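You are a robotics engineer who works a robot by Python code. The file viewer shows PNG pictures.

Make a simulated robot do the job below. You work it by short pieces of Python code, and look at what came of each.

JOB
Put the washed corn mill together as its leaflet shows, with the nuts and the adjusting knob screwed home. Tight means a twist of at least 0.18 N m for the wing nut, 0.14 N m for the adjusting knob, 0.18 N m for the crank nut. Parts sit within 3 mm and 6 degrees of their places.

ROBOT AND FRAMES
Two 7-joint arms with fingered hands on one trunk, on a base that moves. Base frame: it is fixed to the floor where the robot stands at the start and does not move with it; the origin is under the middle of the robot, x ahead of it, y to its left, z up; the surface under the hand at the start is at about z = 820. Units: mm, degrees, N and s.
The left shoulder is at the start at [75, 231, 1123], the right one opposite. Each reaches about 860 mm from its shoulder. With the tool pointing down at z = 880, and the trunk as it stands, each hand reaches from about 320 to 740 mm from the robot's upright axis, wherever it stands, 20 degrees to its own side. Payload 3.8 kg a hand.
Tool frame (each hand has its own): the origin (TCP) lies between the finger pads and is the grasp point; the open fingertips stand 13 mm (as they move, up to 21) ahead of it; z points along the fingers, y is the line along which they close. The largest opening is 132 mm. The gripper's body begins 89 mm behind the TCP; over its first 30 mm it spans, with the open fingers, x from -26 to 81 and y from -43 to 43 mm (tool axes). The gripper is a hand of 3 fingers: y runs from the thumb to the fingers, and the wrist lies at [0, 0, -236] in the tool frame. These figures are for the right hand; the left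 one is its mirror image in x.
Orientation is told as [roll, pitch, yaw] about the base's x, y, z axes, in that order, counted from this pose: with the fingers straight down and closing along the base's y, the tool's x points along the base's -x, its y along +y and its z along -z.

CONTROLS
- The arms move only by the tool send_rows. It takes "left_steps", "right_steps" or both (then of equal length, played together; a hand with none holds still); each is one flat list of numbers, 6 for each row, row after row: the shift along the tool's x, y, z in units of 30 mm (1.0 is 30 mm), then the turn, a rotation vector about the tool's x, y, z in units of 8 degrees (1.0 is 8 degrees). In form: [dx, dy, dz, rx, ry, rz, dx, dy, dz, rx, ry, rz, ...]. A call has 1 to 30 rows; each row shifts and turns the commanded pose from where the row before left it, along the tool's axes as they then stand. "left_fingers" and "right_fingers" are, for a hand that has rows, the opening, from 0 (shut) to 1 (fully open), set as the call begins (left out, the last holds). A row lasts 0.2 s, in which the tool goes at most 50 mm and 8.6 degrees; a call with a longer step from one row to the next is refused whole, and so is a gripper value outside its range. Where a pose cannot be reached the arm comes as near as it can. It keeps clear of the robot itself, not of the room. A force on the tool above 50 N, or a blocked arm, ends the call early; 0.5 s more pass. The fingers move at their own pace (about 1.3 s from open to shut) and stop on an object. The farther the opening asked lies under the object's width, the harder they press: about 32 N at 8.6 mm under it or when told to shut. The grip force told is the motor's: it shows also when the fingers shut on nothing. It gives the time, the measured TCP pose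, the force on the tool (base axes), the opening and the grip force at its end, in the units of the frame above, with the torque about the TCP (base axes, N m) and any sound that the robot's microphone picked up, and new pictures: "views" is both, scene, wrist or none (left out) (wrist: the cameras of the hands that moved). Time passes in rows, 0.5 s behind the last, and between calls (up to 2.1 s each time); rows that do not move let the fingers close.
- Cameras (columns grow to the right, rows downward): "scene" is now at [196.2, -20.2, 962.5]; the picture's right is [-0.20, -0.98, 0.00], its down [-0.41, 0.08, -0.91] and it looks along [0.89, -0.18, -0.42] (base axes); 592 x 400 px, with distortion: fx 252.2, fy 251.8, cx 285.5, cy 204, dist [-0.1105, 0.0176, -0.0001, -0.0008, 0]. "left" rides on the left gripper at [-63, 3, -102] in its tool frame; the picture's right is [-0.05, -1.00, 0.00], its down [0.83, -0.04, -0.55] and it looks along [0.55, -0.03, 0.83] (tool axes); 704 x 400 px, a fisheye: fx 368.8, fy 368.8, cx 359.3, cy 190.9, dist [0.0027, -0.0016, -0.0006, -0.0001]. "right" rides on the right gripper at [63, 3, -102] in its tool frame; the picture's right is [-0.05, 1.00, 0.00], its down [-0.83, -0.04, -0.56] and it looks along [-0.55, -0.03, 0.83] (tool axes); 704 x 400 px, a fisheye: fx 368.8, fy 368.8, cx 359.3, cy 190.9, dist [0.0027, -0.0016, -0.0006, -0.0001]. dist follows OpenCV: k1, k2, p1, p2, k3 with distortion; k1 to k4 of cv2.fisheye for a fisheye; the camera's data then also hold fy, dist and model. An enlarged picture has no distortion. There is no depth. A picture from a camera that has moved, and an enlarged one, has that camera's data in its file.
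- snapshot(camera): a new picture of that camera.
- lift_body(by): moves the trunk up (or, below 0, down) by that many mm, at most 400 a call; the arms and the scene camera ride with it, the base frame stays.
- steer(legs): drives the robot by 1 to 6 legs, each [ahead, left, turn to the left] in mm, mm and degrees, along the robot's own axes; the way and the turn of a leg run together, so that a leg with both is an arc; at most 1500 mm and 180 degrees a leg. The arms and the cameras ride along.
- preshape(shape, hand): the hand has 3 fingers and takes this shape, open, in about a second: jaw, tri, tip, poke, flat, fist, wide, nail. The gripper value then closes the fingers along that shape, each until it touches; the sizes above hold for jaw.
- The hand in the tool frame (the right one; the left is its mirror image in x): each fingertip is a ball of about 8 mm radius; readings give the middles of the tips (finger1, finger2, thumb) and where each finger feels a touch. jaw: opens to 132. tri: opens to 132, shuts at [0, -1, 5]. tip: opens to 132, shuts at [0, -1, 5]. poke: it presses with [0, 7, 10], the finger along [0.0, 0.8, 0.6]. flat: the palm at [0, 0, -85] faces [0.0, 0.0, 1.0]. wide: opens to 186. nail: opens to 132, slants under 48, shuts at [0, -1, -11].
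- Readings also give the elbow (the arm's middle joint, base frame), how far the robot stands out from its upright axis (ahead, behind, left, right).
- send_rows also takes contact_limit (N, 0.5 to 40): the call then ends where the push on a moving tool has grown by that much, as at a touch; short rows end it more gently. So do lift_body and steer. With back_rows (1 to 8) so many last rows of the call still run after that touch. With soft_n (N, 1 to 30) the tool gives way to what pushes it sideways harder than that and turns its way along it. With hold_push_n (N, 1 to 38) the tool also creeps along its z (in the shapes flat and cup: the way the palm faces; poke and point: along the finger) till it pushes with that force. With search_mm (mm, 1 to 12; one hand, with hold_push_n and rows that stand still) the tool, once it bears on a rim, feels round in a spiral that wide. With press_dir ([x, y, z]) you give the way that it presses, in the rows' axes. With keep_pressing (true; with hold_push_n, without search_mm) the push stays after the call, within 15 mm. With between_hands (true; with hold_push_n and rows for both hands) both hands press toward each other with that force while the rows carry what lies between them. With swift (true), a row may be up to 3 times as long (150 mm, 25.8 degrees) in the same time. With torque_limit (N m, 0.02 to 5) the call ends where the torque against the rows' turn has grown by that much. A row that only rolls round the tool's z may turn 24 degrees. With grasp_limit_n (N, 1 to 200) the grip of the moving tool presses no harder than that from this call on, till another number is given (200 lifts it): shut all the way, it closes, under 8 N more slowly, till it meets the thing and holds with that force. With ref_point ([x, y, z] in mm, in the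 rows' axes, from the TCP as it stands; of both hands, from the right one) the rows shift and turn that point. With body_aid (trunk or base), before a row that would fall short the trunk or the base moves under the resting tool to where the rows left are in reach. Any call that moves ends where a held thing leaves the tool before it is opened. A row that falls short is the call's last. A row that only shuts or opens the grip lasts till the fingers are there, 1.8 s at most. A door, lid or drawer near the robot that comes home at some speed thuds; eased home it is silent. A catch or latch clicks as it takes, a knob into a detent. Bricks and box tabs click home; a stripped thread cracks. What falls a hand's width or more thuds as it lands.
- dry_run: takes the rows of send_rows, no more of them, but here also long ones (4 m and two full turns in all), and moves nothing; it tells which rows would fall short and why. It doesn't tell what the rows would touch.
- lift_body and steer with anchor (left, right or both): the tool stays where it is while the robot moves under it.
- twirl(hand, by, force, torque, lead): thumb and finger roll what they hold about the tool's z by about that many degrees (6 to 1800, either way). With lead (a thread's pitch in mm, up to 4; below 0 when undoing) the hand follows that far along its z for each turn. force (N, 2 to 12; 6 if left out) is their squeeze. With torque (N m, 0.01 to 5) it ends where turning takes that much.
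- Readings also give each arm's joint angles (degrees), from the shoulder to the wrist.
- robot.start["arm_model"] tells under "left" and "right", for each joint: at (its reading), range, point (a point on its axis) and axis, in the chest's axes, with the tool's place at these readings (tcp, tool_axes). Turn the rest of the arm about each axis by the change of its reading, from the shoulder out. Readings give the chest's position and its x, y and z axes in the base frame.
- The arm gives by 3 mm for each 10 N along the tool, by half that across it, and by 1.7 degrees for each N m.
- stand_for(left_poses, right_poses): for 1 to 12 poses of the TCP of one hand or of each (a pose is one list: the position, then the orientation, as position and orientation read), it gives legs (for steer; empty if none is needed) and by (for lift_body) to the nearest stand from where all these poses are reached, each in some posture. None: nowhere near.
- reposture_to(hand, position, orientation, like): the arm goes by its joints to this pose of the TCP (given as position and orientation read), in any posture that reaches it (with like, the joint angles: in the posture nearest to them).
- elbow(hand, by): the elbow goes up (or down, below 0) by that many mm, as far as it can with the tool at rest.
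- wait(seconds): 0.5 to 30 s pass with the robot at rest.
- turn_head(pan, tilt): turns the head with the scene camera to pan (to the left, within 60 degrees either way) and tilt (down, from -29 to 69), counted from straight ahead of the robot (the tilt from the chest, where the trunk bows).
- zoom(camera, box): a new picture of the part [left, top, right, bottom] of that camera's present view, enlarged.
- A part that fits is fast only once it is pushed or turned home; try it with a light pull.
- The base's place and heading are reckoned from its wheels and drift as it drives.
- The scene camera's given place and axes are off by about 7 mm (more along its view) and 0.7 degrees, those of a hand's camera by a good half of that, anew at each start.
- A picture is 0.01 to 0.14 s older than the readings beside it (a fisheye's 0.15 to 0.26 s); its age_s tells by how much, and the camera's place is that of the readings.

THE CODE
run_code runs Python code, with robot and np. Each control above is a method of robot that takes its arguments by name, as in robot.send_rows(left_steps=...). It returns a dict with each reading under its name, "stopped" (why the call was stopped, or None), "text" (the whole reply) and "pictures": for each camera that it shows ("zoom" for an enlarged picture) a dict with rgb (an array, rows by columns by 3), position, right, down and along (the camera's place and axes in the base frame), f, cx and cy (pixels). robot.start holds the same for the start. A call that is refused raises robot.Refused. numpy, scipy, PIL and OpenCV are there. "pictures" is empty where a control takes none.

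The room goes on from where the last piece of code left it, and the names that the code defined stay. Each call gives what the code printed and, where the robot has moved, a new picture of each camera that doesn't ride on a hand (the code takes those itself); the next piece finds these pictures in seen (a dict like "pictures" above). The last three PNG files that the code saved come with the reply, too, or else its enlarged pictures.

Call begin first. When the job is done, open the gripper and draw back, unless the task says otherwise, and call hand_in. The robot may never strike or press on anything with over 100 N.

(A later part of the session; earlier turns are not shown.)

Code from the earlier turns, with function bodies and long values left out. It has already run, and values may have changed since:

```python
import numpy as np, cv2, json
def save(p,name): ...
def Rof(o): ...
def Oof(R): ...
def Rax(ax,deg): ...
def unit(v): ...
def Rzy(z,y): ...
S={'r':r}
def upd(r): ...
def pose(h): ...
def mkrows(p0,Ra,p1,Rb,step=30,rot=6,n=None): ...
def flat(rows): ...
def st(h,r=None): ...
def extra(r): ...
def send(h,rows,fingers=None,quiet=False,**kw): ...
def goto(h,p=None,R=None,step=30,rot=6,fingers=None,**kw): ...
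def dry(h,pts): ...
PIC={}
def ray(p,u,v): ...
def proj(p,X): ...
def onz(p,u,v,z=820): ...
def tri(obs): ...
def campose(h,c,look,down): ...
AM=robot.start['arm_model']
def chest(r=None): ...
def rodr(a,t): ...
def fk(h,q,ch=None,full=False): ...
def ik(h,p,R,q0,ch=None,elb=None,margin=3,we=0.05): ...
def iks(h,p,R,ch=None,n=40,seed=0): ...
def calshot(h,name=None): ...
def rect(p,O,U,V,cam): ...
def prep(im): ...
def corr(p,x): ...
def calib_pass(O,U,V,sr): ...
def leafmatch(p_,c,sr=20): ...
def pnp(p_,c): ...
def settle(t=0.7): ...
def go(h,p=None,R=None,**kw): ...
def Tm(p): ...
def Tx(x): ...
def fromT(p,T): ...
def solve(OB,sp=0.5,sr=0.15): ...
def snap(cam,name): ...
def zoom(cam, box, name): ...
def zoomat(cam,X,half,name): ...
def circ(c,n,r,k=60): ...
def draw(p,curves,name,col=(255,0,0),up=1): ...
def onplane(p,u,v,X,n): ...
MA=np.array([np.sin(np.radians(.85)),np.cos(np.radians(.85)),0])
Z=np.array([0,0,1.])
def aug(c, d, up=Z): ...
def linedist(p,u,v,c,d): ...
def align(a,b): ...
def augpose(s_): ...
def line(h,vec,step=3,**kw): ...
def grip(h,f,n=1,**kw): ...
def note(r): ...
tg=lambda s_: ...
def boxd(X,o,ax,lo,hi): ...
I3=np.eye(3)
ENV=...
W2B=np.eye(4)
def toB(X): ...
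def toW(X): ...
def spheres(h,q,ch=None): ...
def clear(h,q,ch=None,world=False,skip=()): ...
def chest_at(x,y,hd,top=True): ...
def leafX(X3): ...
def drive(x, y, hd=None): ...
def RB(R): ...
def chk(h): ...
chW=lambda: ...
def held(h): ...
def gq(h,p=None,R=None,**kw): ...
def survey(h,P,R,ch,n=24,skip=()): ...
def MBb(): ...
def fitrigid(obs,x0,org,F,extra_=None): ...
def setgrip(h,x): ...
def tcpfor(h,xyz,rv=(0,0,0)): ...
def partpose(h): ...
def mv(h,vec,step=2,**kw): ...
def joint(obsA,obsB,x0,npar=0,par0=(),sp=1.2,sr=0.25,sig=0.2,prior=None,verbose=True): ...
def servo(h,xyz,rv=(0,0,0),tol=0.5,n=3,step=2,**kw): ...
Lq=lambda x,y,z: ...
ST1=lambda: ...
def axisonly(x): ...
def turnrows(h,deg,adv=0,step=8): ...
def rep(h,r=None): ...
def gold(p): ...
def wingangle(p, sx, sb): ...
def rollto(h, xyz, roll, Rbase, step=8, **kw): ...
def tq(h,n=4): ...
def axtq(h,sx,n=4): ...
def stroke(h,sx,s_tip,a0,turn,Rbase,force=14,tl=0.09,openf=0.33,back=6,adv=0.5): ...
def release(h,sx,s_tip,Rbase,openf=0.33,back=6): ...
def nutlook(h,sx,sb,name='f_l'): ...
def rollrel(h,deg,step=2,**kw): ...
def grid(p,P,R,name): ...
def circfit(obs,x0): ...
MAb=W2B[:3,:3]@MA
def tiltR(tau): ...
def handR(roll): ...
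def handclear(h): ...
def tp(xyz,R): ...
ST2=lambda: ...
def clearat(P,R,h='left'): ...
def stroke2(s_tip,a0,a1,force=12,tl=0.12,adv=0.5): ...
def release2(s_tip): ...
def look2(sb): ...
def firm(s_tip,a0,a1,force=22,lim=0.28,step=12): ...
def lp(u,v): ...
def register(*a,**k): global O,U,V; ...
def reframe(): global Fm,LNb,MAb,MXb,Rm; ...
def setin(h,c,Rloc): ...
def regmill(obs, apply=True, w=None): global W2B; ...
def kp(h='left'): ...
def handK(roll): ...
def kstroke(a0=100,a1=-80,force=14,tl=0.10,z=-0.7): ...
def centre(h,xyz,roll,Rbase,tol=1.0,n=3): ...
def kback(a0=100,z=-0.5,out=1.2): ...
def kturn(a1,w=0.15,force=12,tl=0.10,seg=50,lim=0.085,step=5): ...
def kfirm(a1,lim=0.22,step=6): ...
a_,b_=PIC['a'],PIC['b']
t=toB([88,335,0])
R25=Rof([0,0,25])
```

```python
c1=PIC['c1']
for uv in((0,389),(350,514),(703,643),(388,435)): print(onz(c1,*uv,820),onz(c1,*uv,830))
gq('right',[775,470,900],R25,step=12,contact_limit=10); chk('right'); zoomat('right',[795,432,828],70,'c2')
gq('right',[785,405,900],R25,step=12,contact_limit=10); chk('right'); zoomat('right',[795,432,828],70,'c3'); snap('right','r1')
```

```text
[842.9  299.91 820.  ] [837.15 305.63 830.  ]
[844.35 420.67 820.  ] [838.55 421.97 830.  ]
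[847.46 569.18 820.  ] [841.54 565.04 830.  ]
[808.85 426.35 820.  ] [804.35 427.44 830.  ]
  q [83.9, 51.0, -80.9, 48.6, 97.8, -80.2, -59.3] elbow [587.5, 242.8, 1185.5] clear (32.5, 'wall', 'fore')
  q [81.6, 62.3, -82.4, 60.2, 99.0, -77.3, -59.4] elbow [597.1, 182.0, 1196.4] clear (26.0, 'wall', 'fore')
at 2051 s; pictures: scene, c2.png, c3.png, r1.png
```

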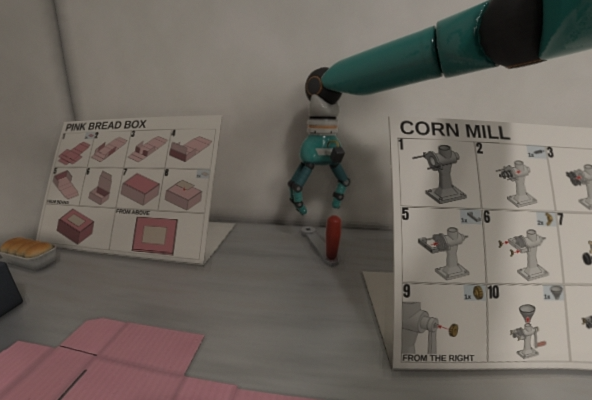

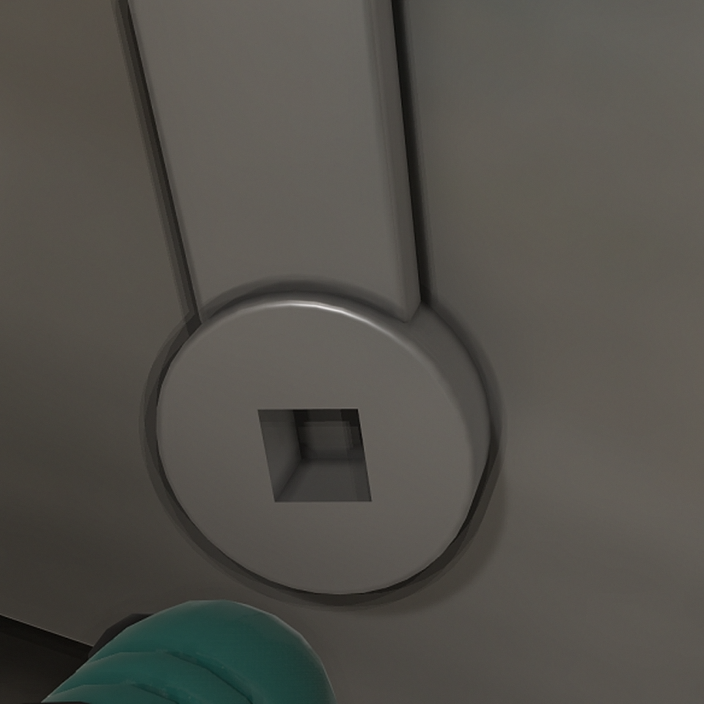

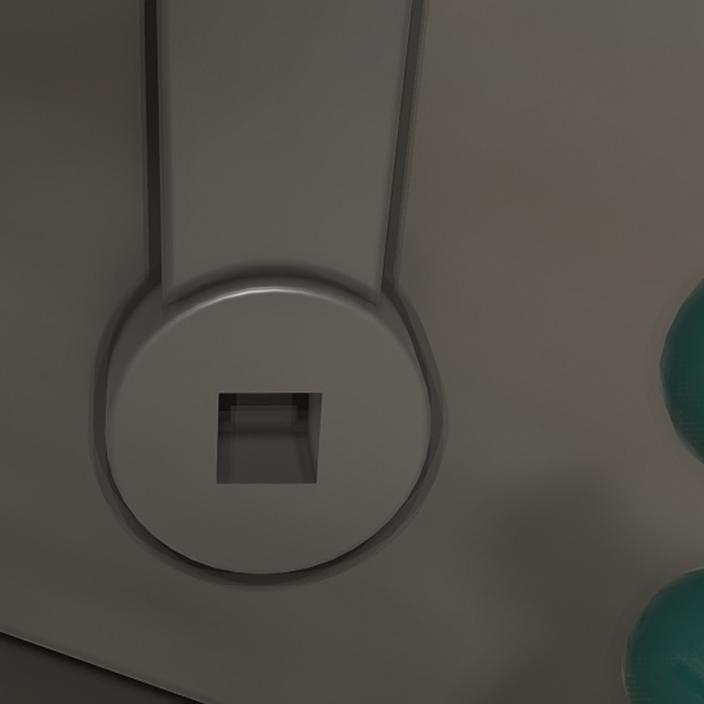

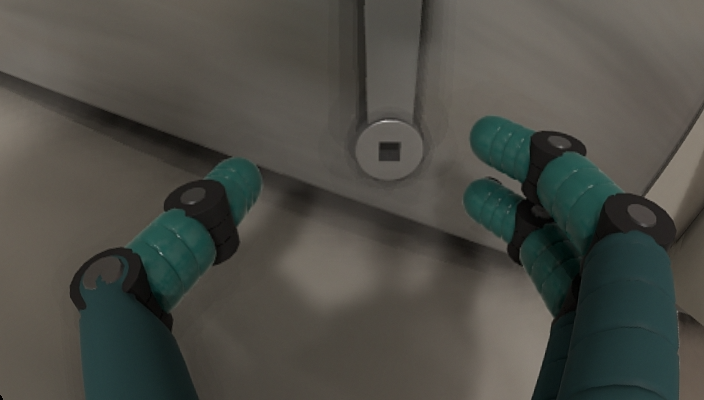

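```python
c2,c3=PIC['c2'],PIC['c3']
SQ=[]
for a1,a2,a3 in[((370,420),(258,409),(219,393)),((402,420),(358,409),(322,393)),((406,450),(372,501),(316,483)),((374,450),(275,501),(217,483))]:
    X,e=tri([(c2,*a2),(c3,*a3),(c1,*a1)]); SQ.append(X); print(X,e)
SQ=np.array(SQ); print(SQ.mean(0),[np.linalg.norm(SQ[i]-SQ[i-1]).round(2) for i in range(4)])
print('hole bottom',tri([(c2,301,461),(c3,229,434)]),tri([(c2,365,461),(c3,306,434)]))
print('arm-hub corner top',tri([(c2,204,322),(c3,166,308)]),tri([(c2,411,320),(c3,378,305)]))
zt=SQ.mean(0)[2]
for uv in((107,420),(431,420),(270,573),(270,290)): X=onz(c3,*uv,zt); print(X,np.linalg.norm(X-onz(c3,268.5,439,zt)))
print(onz(c3,162,5,827),onz(c3,165,270,827),onz(c3,408,5,827),onz(c3,380,280,827))
print(onz(c3,0,633,820),onz(c3,200,703,820))
```

```text
[800.57 420.88 832.2 ] [0.31, 0.27, 0.04]
[796.64 430.63 832.09] [0.34, 0.25, 0.13]
[806.31 434.59 832.13] [0.27, 0.25, 0.05]
[810.03 424.79 832.69] [0.27, 0.31, 0.19]
[803.39 427.72 832.27] [np.float64(10.24), np.float64(10.51), np.float64(10.45), np.float64(10.51)]
hole bottom (array([807.77, 425.53, 825.5 ]), [0.5, 0.5]) (array([803.47, 432.33, 828.5 ]), [0.63, 0.63])
arm-hub corner top (array([795.49, 413.  , 828.11]), [0.11, 0.11]) (array([787.19, 432.82, 827.95]), [0.14, 0.14])
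[807.39 411.39 832.27] 16.835817834788678
[794.85 442.22 832.27] 16.73466514272943
[817.92 434.69 832.27] 16.37242267717999
[788.15 420.91 832.27] 16.434665874730598
[768.28 401.14 827.  ] [792.06 411.49 827.  ] [759.71 422.21 827.  ] [784.86 432.04 827.  ]
[844.46 412.34 820.  ] [844.96 438.67 820.  ]
at 2051 s; pictures: none, as the robot has not moved
```

```python
HUB=SQ.mean(0).copy(); ca=np.degrees(np.arctan2(*((SQ[2]+SQ[3]-SQ[0]-SQ[1])[[1,0]]))); print(ca)
gq('right',[770,430,990],R25,step=15); chk('right')
R112=Rof([0,0,112])
gq('right',[740,440,990],R112,step=15,rot=6); chk('right')
gq('right',[692,385,960],R112,step=12,contact_limit=10); chk('right')
zoomat('right',[689,381,880],80,'c4'); zoomat('scene',[689,381,880],40,'c_s')
```

```text
22.34653699556397
  q [89.5, 63.2, -79.1, 61.9, 99.5, -87.7, -56.1] elbow [594.1, 186.1, 1234.1] clear (38.5, 'wall', 'fore')
  q [88.1, 64.4, -75.7, 70.4, 97.2, -88.5, -135.7] elbow [594.9, 178.4, 1230.1] clear (65.2, 'wall', 'cam')
  q [82.7, 76.8, -76.6, 92.6, 97.1, -82.2, -127.1] elbow [585.6, 109.4, 1233.2] clear (55.3, 'leaf', 'wrist')
at 2062 s; pictures: scene, c4.png, c_s.png
```

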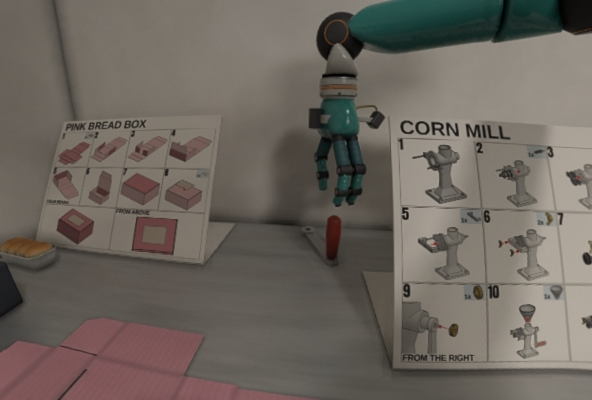

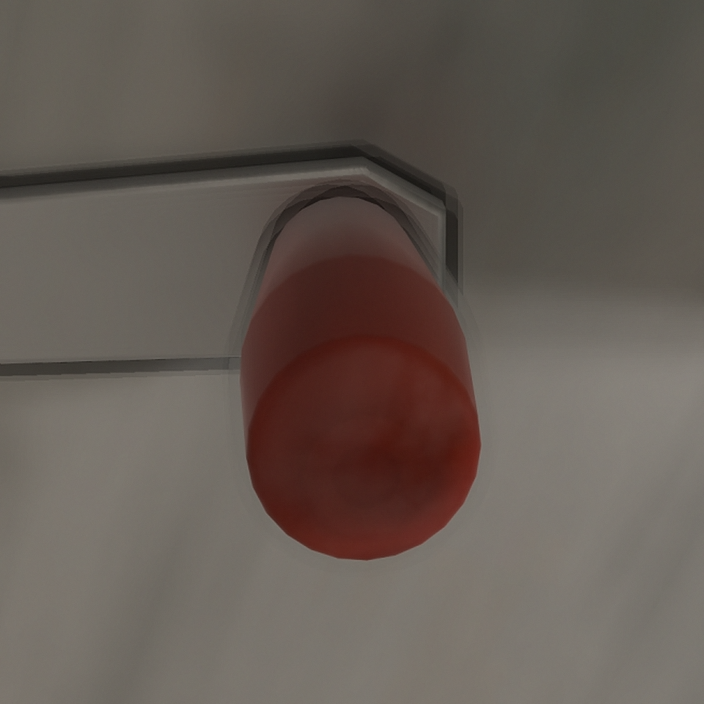

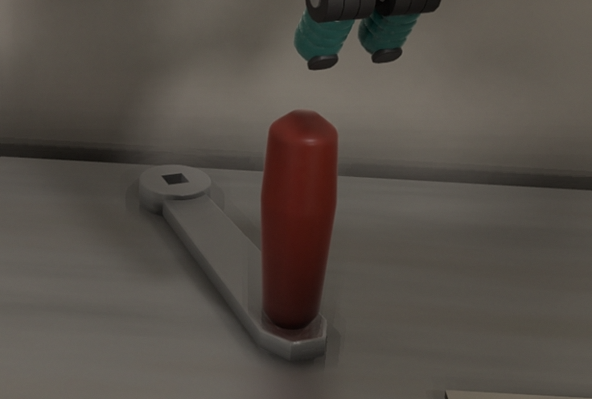

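```python
c4,cs=PIC['c4'],PIC['c_s']
T_,e=tri([(c4,364,448),(cs,303,129)]); print(T_,e)
print(np.linalg.norm(onz(c4,247,450,T_[2])-onz(c4,481,445,T_[2])))
B_,e=tri([(c4,354,368),(cs,298,200)]); print(B_,e,np.linalg.norm(onz(c4,240,372,B_[2])-onz(c4,468,366,B_[2])))
print(onz(c4,343,197,829),onz(c4,360,170,828),onz(c4,440,213,828))
print(np.linalg.norm((T_-HUB)[:2]),np.degrees(np.arctan2(*(HUB-T_)[[1,0]])))
ch=chest()
for P_,yaw in (([689,381,885],112),([637,470,885],90),([760,470,834],0),([740,470,834],0)):
    print(P_,survey('right',toW(P_),Rof([0,0,yaw]),chW(),n=12,skip=('table',))[:2])
```

```text
[688.64 378.95 907.45] [0.07, 0.07]
24.72477762912371
[688.35 379.15 879.09] [0.19, 0.19] 27.8942099134047
[691.42 370.33 829.  ] [690.28 366.16 828.  ] [676.85 367.86 828.  ]
124.68050415613216 23.02778210548053
[689, 381, 885] [((47.9, 'leaf', 'fore'), 71, 12, [112, 67, -134, 92, 119, -49, -135], [572.0, 173.0, 1307.0]), ((49.5, 'leaf', 'wrist'), 81, 8, [114, 1, 139, 91, -101, -63, 136], [428.0, 450.0, 1251.0])]
[637, 470, 885] [((71.4, 'leaf', 'cam'), 79, 15, [113, 54, -132, 90, 121, -48, -102], [563.0, 246.0, 1310.0]), ((71.4, 'leaf', 'cam'), 91, 4, [119, 49, -142, 90, -47, 42, 71], [547.0, 271.0, 1330.0])]
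[760, 470, 834] [((49.2, 'wall', 'fore'), 57, 24, [78, 1, 81, 51, -60, -91, -82], [467.0, 400.0, 1080.0]), ((47.7, 'leaf', 'fore'), 42, 15, [97, 44, -131, 50, -41, 56, 138], [570.0, 285.0, 1217.0])]
[740, 470, 834] [((69.1, 'wall', 'fore'), 65, 19, [76, -4, 77, 59, -57, -94, -84], [445.0, 409.0, 1064.0]), ((49.9, 'leaf', 'fore'), 44, 15, [99, 46, -131, 59, -44, 53, 143], [572.0, 277.0, 1232.0])]
at 2062 s; pictures: none, as the robot has not moved
```

```python
r=upd(robot.elbow(hand='right',by=55)); note(r); settle(); chk('right')
r=upd(robot.preshape(shape='tip',hand='right')); note(r); grip('right',0.38)
Ph=np.array([688.6,379,0])-R112@[0,1.3,0]
gq('right',[Ph[0],Ph[1],930],R112,step=8,contact_limit=6); chk('right')
gq('right',[Ph[0],Ph[1],896],R112,step=5,contact_limit=5); chk('right'); st('right')
zoomat('right',[689,379,895],90,'c4')
```

```text
q [100.5, 76.7, -102.9, 92.5, 106.3, -71.4, -129.4] elbow [578.3, 121.1, 1282.7] clear (54.7, 'leaf', 'wrist')
  q [99.2, 77.0, -105.4, 94.1, 105.2, -66.7, -128.9] elbow [579.3, 120.3, 1275.7] clear (49.7, 'leaf', 'wrist')
  q [95.2, 75.1, -105.6, 93.2, 103.2, -63.0, -128.3] elbow [589.3, 127.8, 1260.1] clear (47.9, 'leaf', 'fore')
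right p [690.0, 378.3, 893.8] o [-0.1, -0.2, 111.9] F [0.7, 0.1, 1.3] T [0.01, 0.02, -0.03] w 49.6 g 0.1 | stop: None
at 2072 s; pictures: scene, c4.png
```

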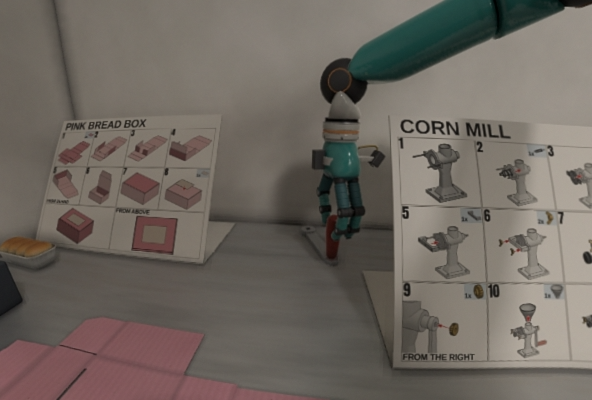

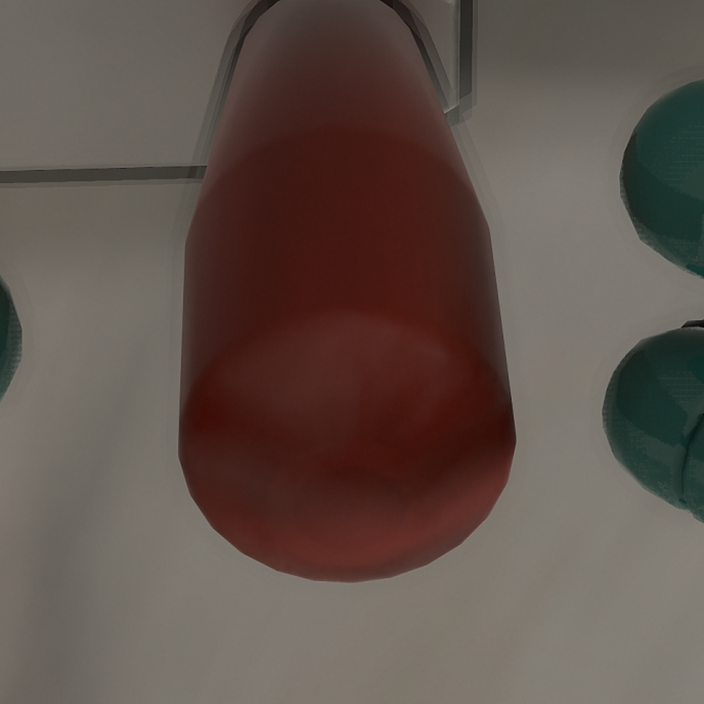

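```python
F0,T0,_=tq('right',6); print(F0,T0)
grip('right',0.09,grasp_limit_n=25); settle(1); held('right')
line('right',[0,0,8],step=2); settle(); F1,T1,P1=tq('right',8); print(F1-F0,T1-T0,P1); held('right')
zoomat('scene',[730,395,870],45,'c_s'); zoomat('right',[689,379,895],130,'c4')
```

```text
[-0.11 -0.05 -0.14] [ 0.01 -0.01 -0.01]
   >> right_touch: [[8.3, 11.6, 3.9], [-8.9, 13.0, 4.9], [-1.4, -11.1, 3.0]]
   held [690.1, 378.2, 893.6] [0.27, -0.56, 0.0] 21.2 17.3 [[8.0, 12.4, 3.9], [-8.5, 12.3, 5.0], [-0.8, -10.8, 1.7]]
   >> right_touch: [[8.3, 11.6, 4.6], [-9.1, 12.6, 6.0], [-0.8, -10.8, 3.1]]
right p [688.7, 379.2, 901.9] o [0.0, -0.3, 111.9] F [0.0, -0.5, -2.1] T [-0.07, 0.01, 0.01] w 20.7 g 25.1 | stop: None
[ 0.11 -0.04 -2.23] [-0.04  0.07  0.  ] [689.1 379.4 901.8]
   held [689.1, 379.4, 901.8] [-0.16, -0.18, -2.49] 20.7 25.0 [[7.4, 12.1, 4.7], [-8.7, 13.4, 5.0], [-0.3, -11.1, 2.3]]
at 2084 s; pictures: scene, c_s.png, c4.png
```

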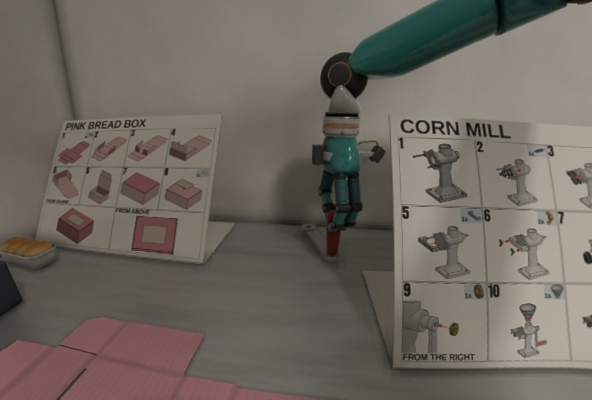

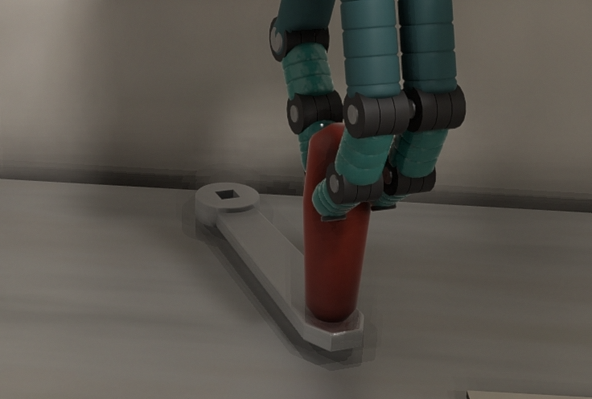

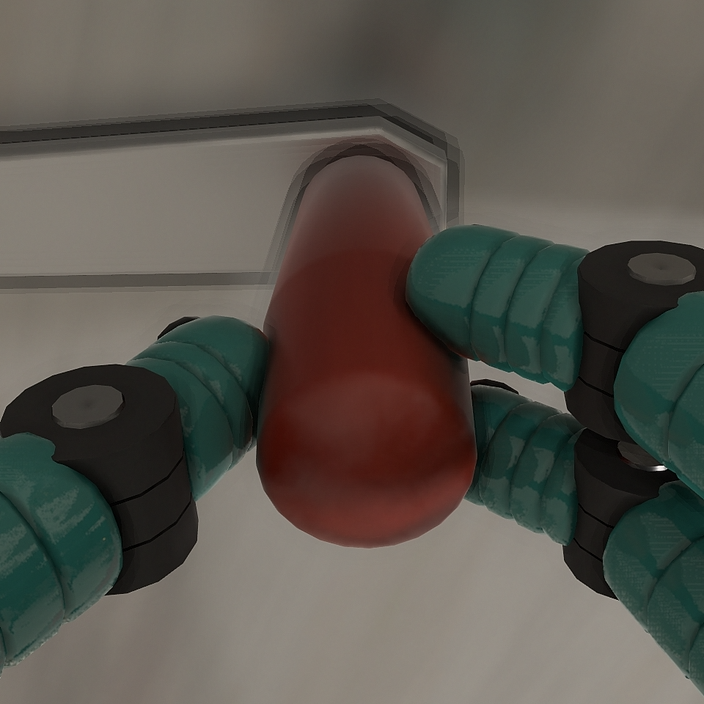

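```python
line('right',[0,0,10],step=3); settle(); F1,T1,P1=tq('right',8); print(F1-F0,T1-T0,P1)
gq('right',[672,430,912],R112,step=8); chk('right')
line('right',[0,0,-22],step=1.5,contact_limit=2.5); settle(); held('right')
grip('right',0.38); settle(); P_set=pose('right')[0].copy(); Hc=P_set+R112@[0,1.3,0]; print(Hc)
gq('right',[P_set[0],P_set[1],945],R112,step=8)
zoomat('right',[Hc[0],Hc[1],880],110,'c4')
gq('right',[Hc[0],Hc[1],945],Rof([0,0,22]),step=8,rot=7); chk('right')
R68=Rof([0,0,-68]); Ph=Hc-R68@[0,1.3,0]
gq('right',[Ph[0],Ph[1],935],R68,step=8,rot=7); chk('right')
zoomat('right',[Hc[0],Hc[1],890],100,'c5')
```

```text
>> right_touch: [[7.9, 12.3, 5.5], [-9.1, 12.4, 4.7], [-1.2, -11.3, 2.5]]
right p [689.1, 378.7, 912.0] o [0.0, -0.3, 111.9] F [0.2, -0.2, -1.9] T [-0.04, 0.09, 0.0] w 20.7 g 25.5 | stop: None
[ 0.06  0.   -2.19] [-0.05  0.08  0.01] [689.1 378.5 911.9]
  q [97.9, 68.2, -104.4, 90.5, 104.6, -66.0, -123.9] elbow [587.4, 169.1, 1264.2] clear (65.2, 'leaf', 'fore')
   >> right_touch: [[7.8, 12.4, 3.7], [-9.1, 13.0, 5.0], [-1.2, -10.9, 3.2]]
   >> stopped in row 14 (right hand): the force on the tool changed by as much as was asked; the commanded pose now lies on the row's line, as far along as the tool got
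right p [673.2, 429.8, 896.0] o [-0.1, 0.2, 112.5] F [0.2, -0.2, -2.4] T [-0.02, 0.04, 0.01] w 20.7 g 24.6 | stop: stopped in row 14 (right hand): the force on the tool changed by as much as was asked; the commanded pose now lies on the row's line, as far along as the tool got
   held [673.4, 429.7, 896.4] [0.17, 0.26, -1.85] 20.7 24.7 [[8.1, 11.5, 3.9], [-9.2, 13.4, 4.4], [-0.8, -11.4, 3.1]]
[672.19 429.31 896.3 ]
  q [104.8, 68.9, -110.2, 90.6, 109.8, -66.0, -35.7] elbow [582.1, 166.1, 1290.8] clear (55.2, 'leaf', 'cam')
  q [110.3, 66.5, -120.1, 90.9, 114.3, -60.3, 52.9] elbow [577.0, 180.8, 1305.5] clear (76.3, 'leaf', 'wrist')
at 2108 s; pictures: scene, c4.png, c5.png
```

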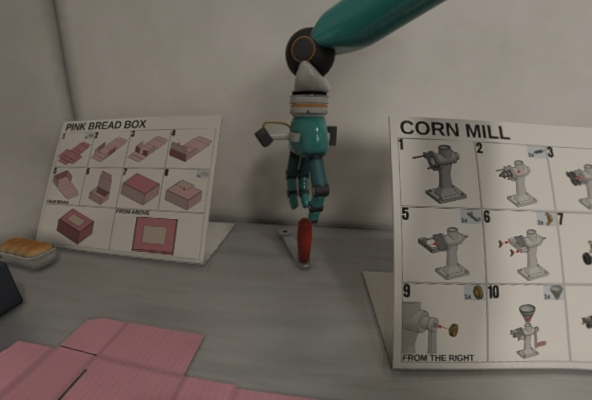

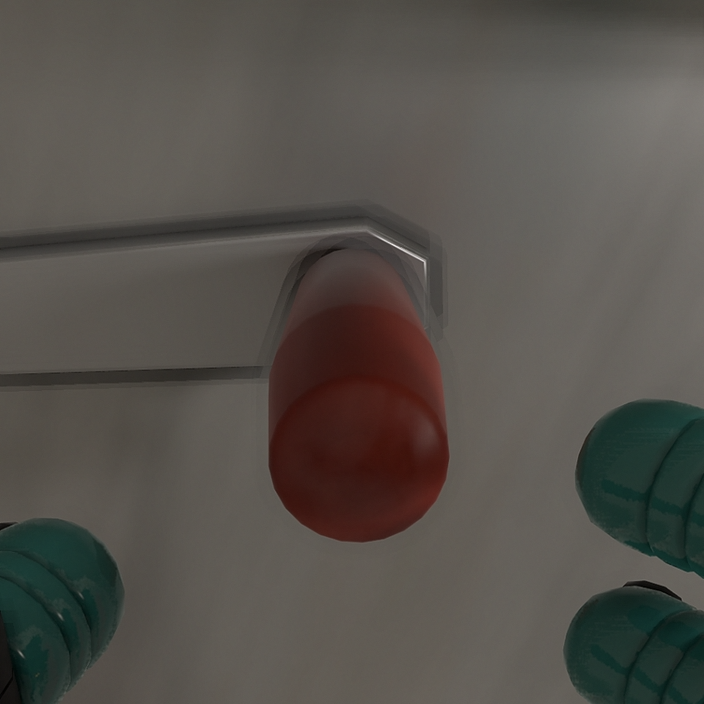

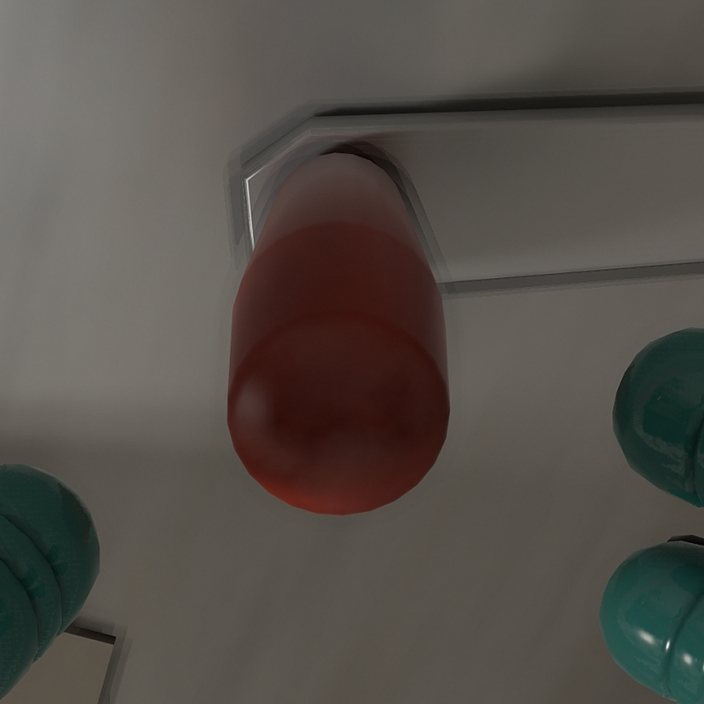

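```python
T_,e=tri([(PIC['c4'],359,458),(PIC['c5'],339,412)]); print(T_,e)
Ph=T_-R68@[0,1.3,0]
gq('right',[Ph[0],Ph[1],925],R68,step=5,contact_limit=5); gq('right',[Ph[0],Ph[1],894],R68,step=5,contact_limit=5); st('right'); chk('right')
grip('right',0.08,grasp_limit_n=28); settle(1); held('right'); PG=pose('right')[0].copy()
line('right',[0,0,20],step=3); settle(); held('right')
gq('right',[640,470,960],R68,step=10); held('right'); chk('right')
zoomat('scene',[680,480,930],60,'c_s')
```

```text
[670.44 430.42 904.17] [0.02, 0.02]
right p [669.8, 428.2, 893.2] o [-0.1, -0.1, -68.0] F [0.2, 0.8, -0.4] T [-0.02, 0.0, 0.03] w 50.7 g 0.1 | stop: None
  q [105.7, 64.5, -120.2, 90.2, 111.9, -56.1, 54.1] elbow [584.5, 190.3, 1287.1] clear (59.7, 'leaf', 'fore')
   >> right_touch: [[9.2, 13.5, 4.9], [-7.8, 12.0, 4.2], [1.1, -10.5, 3.0]]
   held [670.1, 428.2, 892.8] [0.4, -0.07, 0.12] 21.7 20.0 [[9.5, 13.0, 4.4], [-8.5, 10.8, 4.7], [0.7, -11.6, 3.4]]
   >> right_touch: [[9.0, 14.3, 4.0], [-7.8, 11.7, 4.7], [1.4, -9.5, 3.2]]
right p [670.1, 428.0, 913.8] o [0.2, 0.4, -67.9] F [0.2, 0.6, -1.9] T [-0.01, 0.06, 0.01] w 20.2 g 28.6 | stop: None
   held [670.3, 427.9, 913.5] [0.31, 0.0, -2.16] 20.2 28.1 [[9.2, 13.6, 4.5], [-8.0, 12.3, 4.4], [1.1, -9.7, 3.3]]
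   held [639.9, 472.5, 959.4] [0.37, -0.21, -2.69] 20.2 27.6 [[9.4, 14.3, 5.0], [-8.1, 12.3, 5.5], [0.7, -9.9, 3.3]]
  q [113.7, 61.6, -118.4, 91.4, 116.0, -62.7, 58.6] elbow [567.5, 206.7, 1322.9] clear (53.5, 'leaf2', 'cam')
at 2119 s; pictures: scene, c_s.png
```

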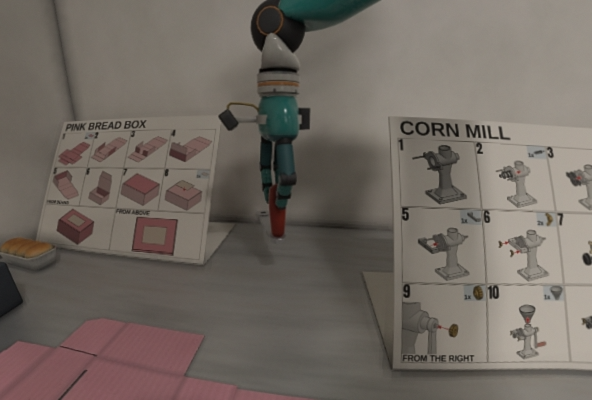

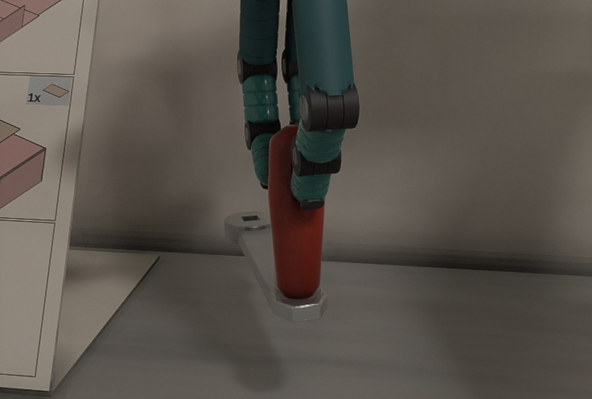

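```python
gq('right',[590,460,1070],R68,step=12); chk('right')
gq('right',[560,430,1165],Rof([0,0,-20]),step=10,rot=4); chk('right')
gq('right',[552,422,1165],Rof([0,0,41.4]),step=10,rot=4); chk('right'); held('right')
t=toB([0,335,0]); drive(t[0],t[1],0); held('right')
r=upd(robot.turn_head(pan=-60,tilt=35))
t=toB([0,-84,0]); drive(t[0],t[1]); held('right')
r=upd(robot.turn_head(pan=15,tilt=15)); settle(); register(); reframe()
r=upd(robot.turn_head(pan=-45,tilt=30)); settle()
```

```text
q [127.4, 68.5, -115.1, 100.8, 120.3, -74.1, 64.3] elbow [546.8, 171.5, 1375.9] clear (139.8, 'leaf', 'wrist')
  q [134.6, 75.3, -105.7, 102.8, 124.4, -88.8, 19.4] elbow [535.1, 131.0, 1390.3] clear (204.0, 'leaf', 'wrist')
  q [129.1, 77.2, -97.2, 105.8, 121.7, -92.1, -38.4] elbow [541.9, 123.2, 1375.1] clear (199.7, 'leaf', 'cam')
   held [552.9, 422.4, 1164.3] [0.05, 0.16, -2.27] 19.7 28.2 [[8.7, 13.1, 3.4], [-8.0, 10.4, 4.1], [0.7, -12.3, 3.6]]
   >> right_touch: [[8.8, 12.7, 4.7], [-7.8, 12.0, 4.4], [0.3, -11.3, 4.6]]
at [-5.0, 337.7, 0.7] None
   held [399.7, 105.5, 1164.6] [0.31, 0.02, -2.49] 19.6 28.1 [[9.4, 12.9, 4.0], [-7.6, 11.1, 4.6], [0.8, -12.5, 4.0]]
   >> right_touch: [[9.0, 12.7, 4.5], [-7.7, 11.0, 3.3], [1.0, -11.0, 4.2]]
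at [9.4, -92.1, 1.3] None
   held [412.6, -322.6, 1164.6] [-0.1, -0.07, -2.5] 19.7 27.8 [[8.5, 13.2, 3.4], [-8.0, 11.2, 3.7], [1.2, -10.5, 3.7]]
register [4.34 0.97 0.18 1.18] n 132 med 0.06
at 2145 s; pictures: scene
```

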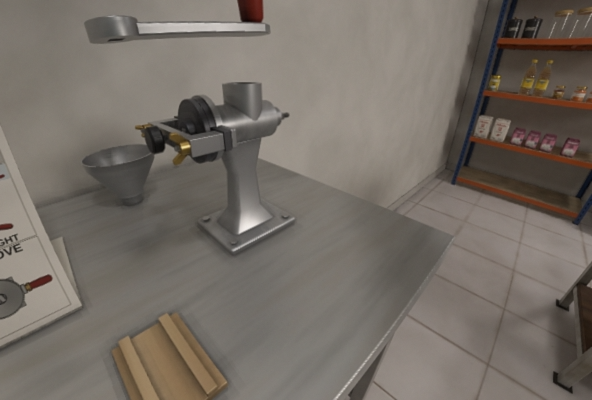

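```python
ENV['mill']=(np.zeros(3),I3,[440,-447,820],[528,-296,1043])
def Rr_(roll,A=None):  # right hand on the crank side: tool z = +MA, roll 0 = camera up
    A=MA if A is None else A
    return Rax(A,roll)@np.column_stack([Z,np.cross(A,Z),A])
for stand in[(0,-400,0),(0,-480,0),(0,-560,0),(0,-620,15)]:
    ch=chest_at(*stand); print(stand)
    for nm,P_,R_ in[('mount',[482,-440,990],Rr_(0)),('set',[350,-525,893],Rof([0,0,0])),('pick',[350,-400,834],Rof([0,0,-90])),('pivot end',[350,-535,965],Rr_(0))]:
        L=survey('right',np.array(P_,float),R_,ch,n=14,skip=('mill',)); print('  ',nm,[(l[0][0],l[2],l[3],l[4]) for l in L[:2]])
```

```text
(0, -400, 0)
   mount [(130.1, 38, [80, 56, -102, 84, 33, 55, 134], [286.0, -825.0, 1165.0]), (130.1, 26, [91, 52, -120, 84, 48, 62, 124], [305.0, -798.0, 1202.0])]
   set [(157.0, 5, [132, 37, -141, 121, -68, 27, 167], [290.0, -661.0, 1389.0])]
   pick [(45.2, 23, [71, 28, -71, 105, 68, -92, 89], [317.0, -697.0, 1071.0]), (45.2, 19, [68, 27, -68, 105, -114, 95, -92], [311.0, -696.0, 1055.0])]
   pivot end [(136.1, 27, [81, 75, -120, 107, 35, 60, 115], [217.0, -898.0, 1203.0]), (136.1, 13, [11, 20, 10, 105, -69, 90, -159], [60.0, -756.0, 882.0])]
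(0, -480, 0)
   mount [(130.1, 39, [80, 47, -98, 84, 34, 45, 133], [308.0, -865.0, 1147.0]), (130.1, 25, [94, 43, -121, 84, 58, 57, 119], [330.0, -825.0, 1203.0])]
   set []
   pick [(45.2, 36, [110, 14, -110, 92, -78, 53, -86], [337.0, -641.0, 1246.0]), (45.2, 27, [79, 15, -76, 92, -108, 88, -88], [330.0, -698.0, 1091.0])]
   pivot end [(136.2, 32, [59, 69, -86, 111, 21, 40, 128], [204.0, -979.0, 1126.0]), (136.1, 16, [12, 11, 4, 110, -80, 86, -155], [64.0, -785.0, 868.0])]
(0, -560, 0)
   mount [(130.1, 44, [84, 37, -100, 80, 44, 41, 127], [332.0, -885.0, 1146.0]), (130.1, 28, [73, 37, -83, 80, 18, 35, 143], [315.0, -902.0, 1098.0])]
   set []
   pick [(45.2, 25, [88, 2, -81, 75, -101, 81, -90], [322.0, -693.0, 1122.0]), (45.2, 25, [98, 3, -92, 75, -89, 71, -89], [326.0, -681.0, 1169.0])]
   pivot end [(136.1, 17, [13, 3, -3, 110, -91, 82, -154], [68.0, -811.0, 863.0]), (136.1, 13, [14, -10, 6, 110, -99, 95, -155], [65.0, -746.0, 867.0])]
(0, -620, 15)
   mount [(130.1, 50, [79, 48, -97, 92, 60, 32, 109], [396.0, -918.0, 1145.0]), (130.1, 25, [70, 48, -83, 92, -138, -25, -59], [383.0, -935.0, 1107.0])]
   set [(157.0, 8, [110, 32, -105, 106, -81, 59, -164], [393.0, -779.0, 1281.0]), (157.0, 4, [71, 26, -60, 106, -109, 102, -168], [385.0, -817.0, 1076.0])]
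   pick [(45.2, 31, [88, 8, -82, 74, -99, 80, -82], [364.0, -693.0, 1129.0]), (45.2, 30, [85, 8, -78, 74, -103, 83, -82], [361.0, -696.0, 1115.0])]
   pivot end [(136.1, 22, [43, 63, -70, 122, -140, -16, -76], [299.0, -1051.0, 1060.0]), (136.1, 20, [4, 3, -2, 120, -97, 72, -152], [84.0, -865.0, 857.0])]
at 2145 s; pictures: none, as the robot has not moved
```

```python
t=toB([0,-285,0]); drive(t[0],t[1],1.2); held('right')
r=upd(robot.turn_head(pan=0,tilt=25)); settle(); p_=snap('scene','a')
r=dry('right',[(toB([375,-515,1100]),RB(Rof([0,0,0]))),(toB([375,-515,890]),RB(Rof([0,0,0])))])
print(toW(pose('right')[0]),toW(pose('left')[0]))
draw(p_,[circ(MBb(),MAb,40),circ(toB([375,-515,820]),Z,14),circ(toB([375,-390,820]),Z,16.5),toB(np.array([[215,-200,820],[215,-565,820],[840,-565,820]])),circ(MBb()-MAb*151,MAb,4)],'a',up=2)
```

```text
>> right_touch: [[9.8, 13.2, 4.4], [-8.5, 11.2, 5.1], [1.6, -10.9, 4.5]]
at [8.4, -295.3, 0.8] None
   held [412.4, -526.3, 1164.3] [0.03, 0.49, -2.36] 19.6 28.7 [[8.7, 13.2, 3.5], [-8.2, 10.8, 4.8], [0.8, -11.2, 4.1]]
every row is in reach
right fingertips at the last pose, as now bent (base frame): [[381.0, -498.0, 886.0], [405.0, -501.0, 885.0], [394.0, -532.0, 887.0]]
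[ 395.12 -524.3  1164.4 ] [ 379.57  -67.29 1159.7 ]
at 2150 s; pictures: scene, a.png
```

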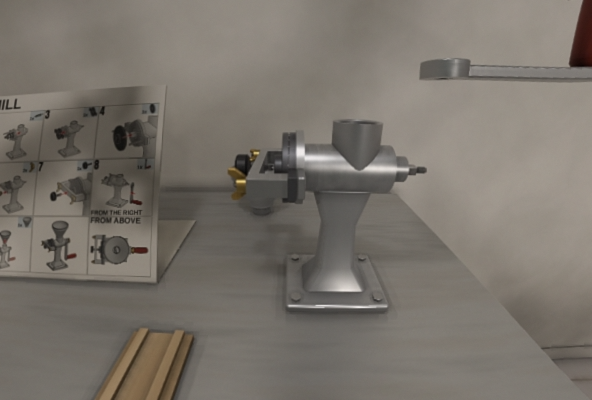

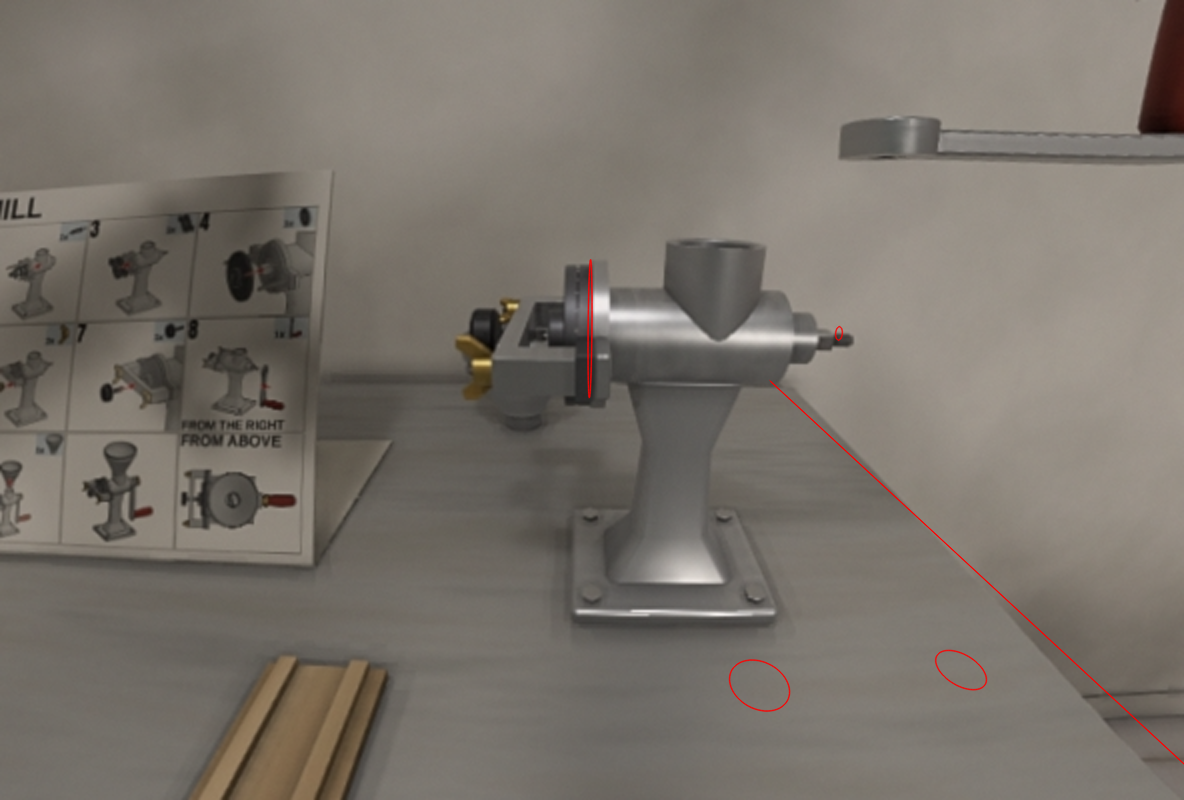

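```python
print(onz(p_,286,311,820),onz(p_,388,311,820),onz(p_,542,348,820),onz(p_,392,193,820))
R0_=RB(Rof([0,0,0])); Ps=toB([365,-508,0])
gq('right',[Ps[0],Ps[1],1100],R0_,step=10); chk('right')
gq('right',[Ps[0],Ps[1],915],R0_,step=12); chk('right'); held('right')
line('right',[0,0,-18],step=1.5); settle(); held('right')
for i in range(8):
    F1,_,_=tq('right',2)
    if F1[2]>-0.2: break
    line('right',[0,0,-1.2],step=1.2)
print(F1,pose('right')[0])
grip('right',0.38); settle(); P_set=pose('right')[0].copy()
gq('right',[P_set[0],P_set[1],1000],R0_,step=10); chk('right')
```

```text
[ 434.64 -287.7   820.  ] [ 433.49 -417.09  820.  ] [ 367.75 -581.02  820.  ] [ 836.15 -570.92  820.  ]
  q [124.0, 79.3, -97.5, 118.6, 117.4, -83.1, -30.9] elbow [211.8, -755.1, 1355.9] clear (176.2, 'mill', 'wrist')
  q [106.7, 71.9, -108.7, 124.1, 93.8, -61.9, -21.0] elbow [266.3, -746.3, 1289.7] clear (57.2, 'mill', 'wrist')
   held [381.9, -511.5, 914.4] [-0.13, 0.1, -2.28] 19.6 28.2 [[8.7, 12.5, 4.0], [-8.2, 10.6, 5.2], [0.7, -10.4, 4.4]]
   >> right_touch: [[9.3, 12.9, 4.1], [-8.4, 11.1, 5.1], [0.6, -10.6, 4.2]]
right p [381.0, -513.7, 897.9] o [0.0, 0.1, 1.1] F [0.3, 0.0, -1.3] T [0.09, -0.04, 0.0] w 19.4 g 28.0 | stop: None
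   held [381.0, -513.7, 897.4] [0.14, -0.39, -0.98] 19.4 28.4 [[9.1, 12.3, 3.4], [-8.1, 11.0, 4.7], [1.6, -10.4, 4.6]]
   >> right_touch: [[9.2, 12.8, 4.3], [-8.5, 11.3, 5.1], [1.4, -11.4, 3.7]]
right p [381.9, -512.4, 894.7] o [0.0, 0.1, 1.1] F [0.0, -0.4, -1.2] T [0.1, -0.02, -0.01] w 19.4 g 28.2 | stop: None
   >> right_touch: [[8.8, 12.5, 4.0], [-7.9, 11.0, 5.6], [0.9, -11.1, 4.2]]
right p [381.4, -512.7, 894.1] o [0.0, 0.1, 1.1] F [-0.9, -0.3, 0.3] T [0.11, -0.01, 0.04] w 19.4 g 27.7 | stop: None
   >> right_touch: [[8.7, 13.5, 3.9], [-8.3, 11.1, 4.8], [0.8, -11.2, 4.9]]
right p [381.9, -512.0, 894.8] o [0.0, 0.1, 1.1] F [-0.5, -1.2, -1.2] T [0.09, -0.03, 0.01] w 19.4 g 28.1 | stop: None
   >> right_touch: [[9.3, 12.6, 3.9], [-7.5, 11.3, 5.0], [1.0, -10.8, 4.2]]
right p [381.0, -511.6, 893.9] o [0.1, 0.0, 1.1] F [-0.1, -0.7, 0.1] T [0.08, -0.02, 0.0] w 19.6 g 27.3 | stop: None
[-0.45 -0.59  2.09] [ 380.8 -511.6  893.9]
  q [114.7, 76.2, -104.1, 124.2, 104.9, -70.7, -25.6] elbow [235.3, -754.2, 1329.1] clear (91.7, 'mill', 'wrist')
at 2174 s; pictures: scene
```

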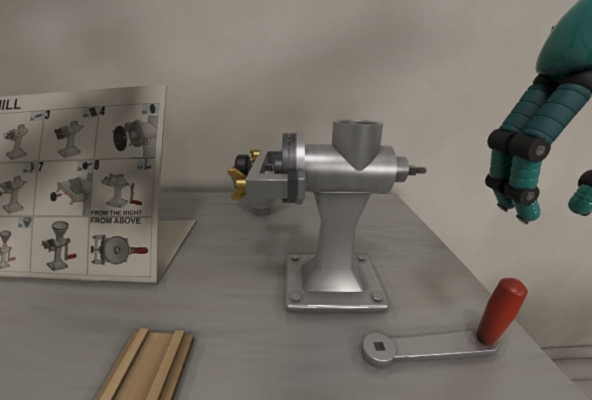

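```python
gq('right',[400,-512,1120],R0_,step=15)
t=toB([0,-470,0]); drive(t[0],t[1],1.2)
r=upd(robot.turn_head(pan=10,tilt=25)); settle(); ps=snap('scene','a'); print(S['r']['robot x, y, heading'])
ch=chest()
for nm,P_,R_ in[('pick',[381,-388,950],Rof([0,0,91])),('pick',[381,-388,834],Rof([0,0,91])),('mid',[381,-430,930],Rax([1,0,0],45)@Rof([0,0,91])),('end',[381,-530,965],Rr_(180,MAb)),('mount',[492,-440,990],Rr_(180,MAb))]:
    L=survey('right',toW(P_),W2B[:3,:3].T@R_,chW(),n=20,skip=('mill',)); print('  ',nm,[(l[0][0],l[2],l[3],l[4]) for l in L[:4]])
```

```text
>> stops so far: 1
   >> stopped in leg 1: the robot was blocked (the scanner: something stands in the base's way); the commanded pose is now the measured one
at [10.1, -367.2, 1.2] stopped in leg 1: the robot was blocked (the scanner: something stands in the base's way); the commanded pose is now the measured one
[10.1, -367.2, 1.2]
   pick [(82.9, 12, [142, 24, -135, 110, -37, 34, 62], [261.0, -541.0, 1419.0]), (82.9, 3, [72, 29, -51, 110, 75, -111, -93], [322.0, -664.0, 1086.0]), (82.9, 3, [72, 28, -50, 110, -105, 112, 87], [321.0, -662.0, 1082.0]), (82.9, 3, [72, 28, -50, 110, -105, 112, 87], [321.0, -662.0, 1082.0])]
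   pick [(54.0, 4, [54, 21, -49, 105, 52, -111, -106], [266.0, -653.0, 983.0]), (53.9, 4, [54, 21, -50, 105, -127, 110, 75], [267.0, -654.0, 983.0]), (53.9, 3, [132, 9, -144, 105, -32, 18, 59], [291.0, -478.0, 1345.0]), (53.9, 3, [53, 20, -48, 105, -129, 112, 73], [262.0, -650.0, 977.0])]
   mid [(114.3, 23, [31, 34, -16, 120, 78, -89, -126], [166.0, -761.0, 944.0]), (114.3, 22, [56, 66, -56, 122, 98, -48, -124], [211.0, -852.0, 1115.0]), (114.3, 22, [102, 69, -115, 122, -42, 17, 26], [254.0, -811.0, 1273.0]), (114.3, 21, [83, 72, -91, 122, 113, -28, -133], [237.0, -840.0, 1213.0])]
   end [(77.0, 43, [25, 69, -40, 101, -14, 59, -19], [106.0, -888.0, 1062.0]), (77.0, 43, [23, 68, -37, 101, -17, 60, -17], [102.0, -886.0, 1053.0]), (77.0, 42, [69, 79, -103, 102, 24, 62, -54], [186.0, -878.0, 1179.0]), (77.0, 30, [12, 32, 5, 100, -59, 85, 16], [66.0, -773.0, 910.0])]
   mount [(78.0, 59, [50, 55, -53, 84, -14, 55, -13], [219.0, -820.0, 1056.0]), (78.0, 59, [52, 56, -57, 84, -10, 54, -16], [223.0, -822.0, 1067.0]), (78.0, 59, [49, 55, -52, 84, -15, 55, -13], [218.0, -819.0, 1054.0]), (78.0, 48, [36, 38, -21, 83, -49, 67, 9], [190.0, -771.0, 968.0])]
at 2184 s; pictures: scene, a.png
```

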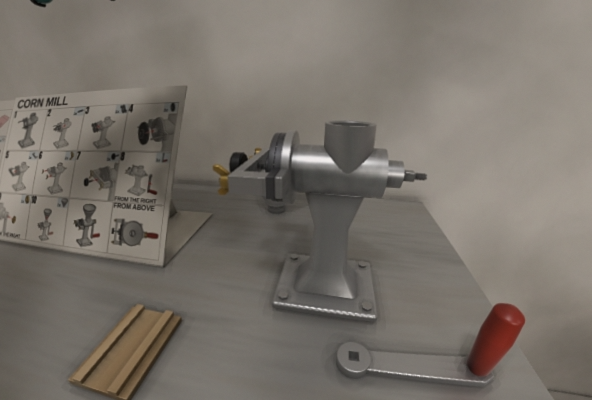

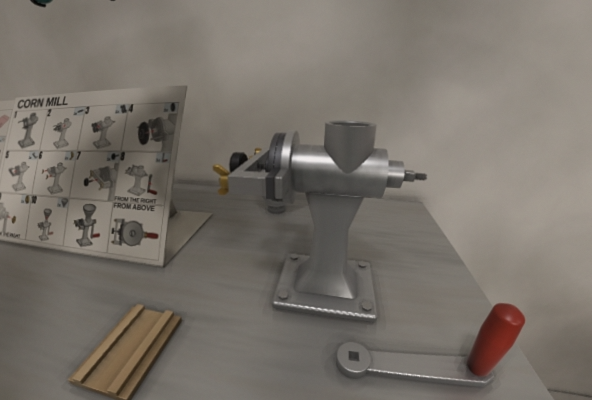

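```python
r=upd(robot.turn_head(pan=-45,tilt=65)); settle(); pb=snap('scene','b')
def pivot_path(hub,R0,foot,angs,lift=2):
    # tool poses while the crank tips up about its foot
    ax=unit(np.cross(hub-foot,Z)); out=[]
    for a in angs:
        Q=Rax(ax,a); out.append((foot+Q@(hub-foot)+[0,0,lift*min(1,a/10)],Q@R0))
    return out
rg=np.array(AM['right']['range'])
for stand in[(-7,-365,0),(-60,-420,0),(-70,-480,0),(-70,-540,0)]:
    ch=chest_at(*stand); hub=np.array([364,-385,834.]); R0=Rof([0,0,90]); path=[(hub+[0,0,120],R0)]+pivot_path(hub,R0,hub+[0,-138,-14],np.arange(0,91,15))+[(np.array([482,-440,990.]),Rr_(180))]
    best=[]
    for q in iks('right',hub,R0,ch,40,seed=1):
        if q[5]<0: continue
        m=[];qq=q;ok=True
        for P_,R_ in path:
            qq,e=ik('right',P_,R_,qq,ch); ok&=e<1; m.append(np.min(np.minimum(qq-rg[:,0],rg[:,1]-qq)))
        if ok: best.append((round(min(m)),q.round().astype(int).tolist(),qq.round().astype(int).tolist()))
    best.sort(reverse=True); print(stand,best[:2])
```

```text
(-7, -365, 0) [(24, [113, 27, -120, 104, -79, 44, 89], [55, 55, -61, 81, -7, 55, -18]), (24, [105, 31, -110, 104, -87, 54, 91], [53, 54, -58, 81, -10, 55, -16])]
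(-60, -420, 0) [(37, [101, 22, -103, 84, -81, 61, -10], [66, 45, -71, 65, 0, 57, -21]), (37, [98, 22, -99, 84, -85, 64, -10], [65, 44, -69, 65, -2, 57, -20])]
(-70, -480, 0) [(6, [73, 6, -60, 70, -120, 95, -109], [57, 29, -42, 60, -36, 58, -3]), (3, [125, -4, -142, 69, -17, 40, -131], [61, 32, -53, 61, -23, 55, -9])]
(-70, -540, 0) [(17, [113, -6, -123, 53, -44, 55, 153], [57, 19, -35, 57, -49, 57, 2]), (7, [86, -2, -73, 53, -105, 84, 161], [54, 10, -17, 57, -69, 66, 7])]
at 2186 s; pictures: scene, b.png
```

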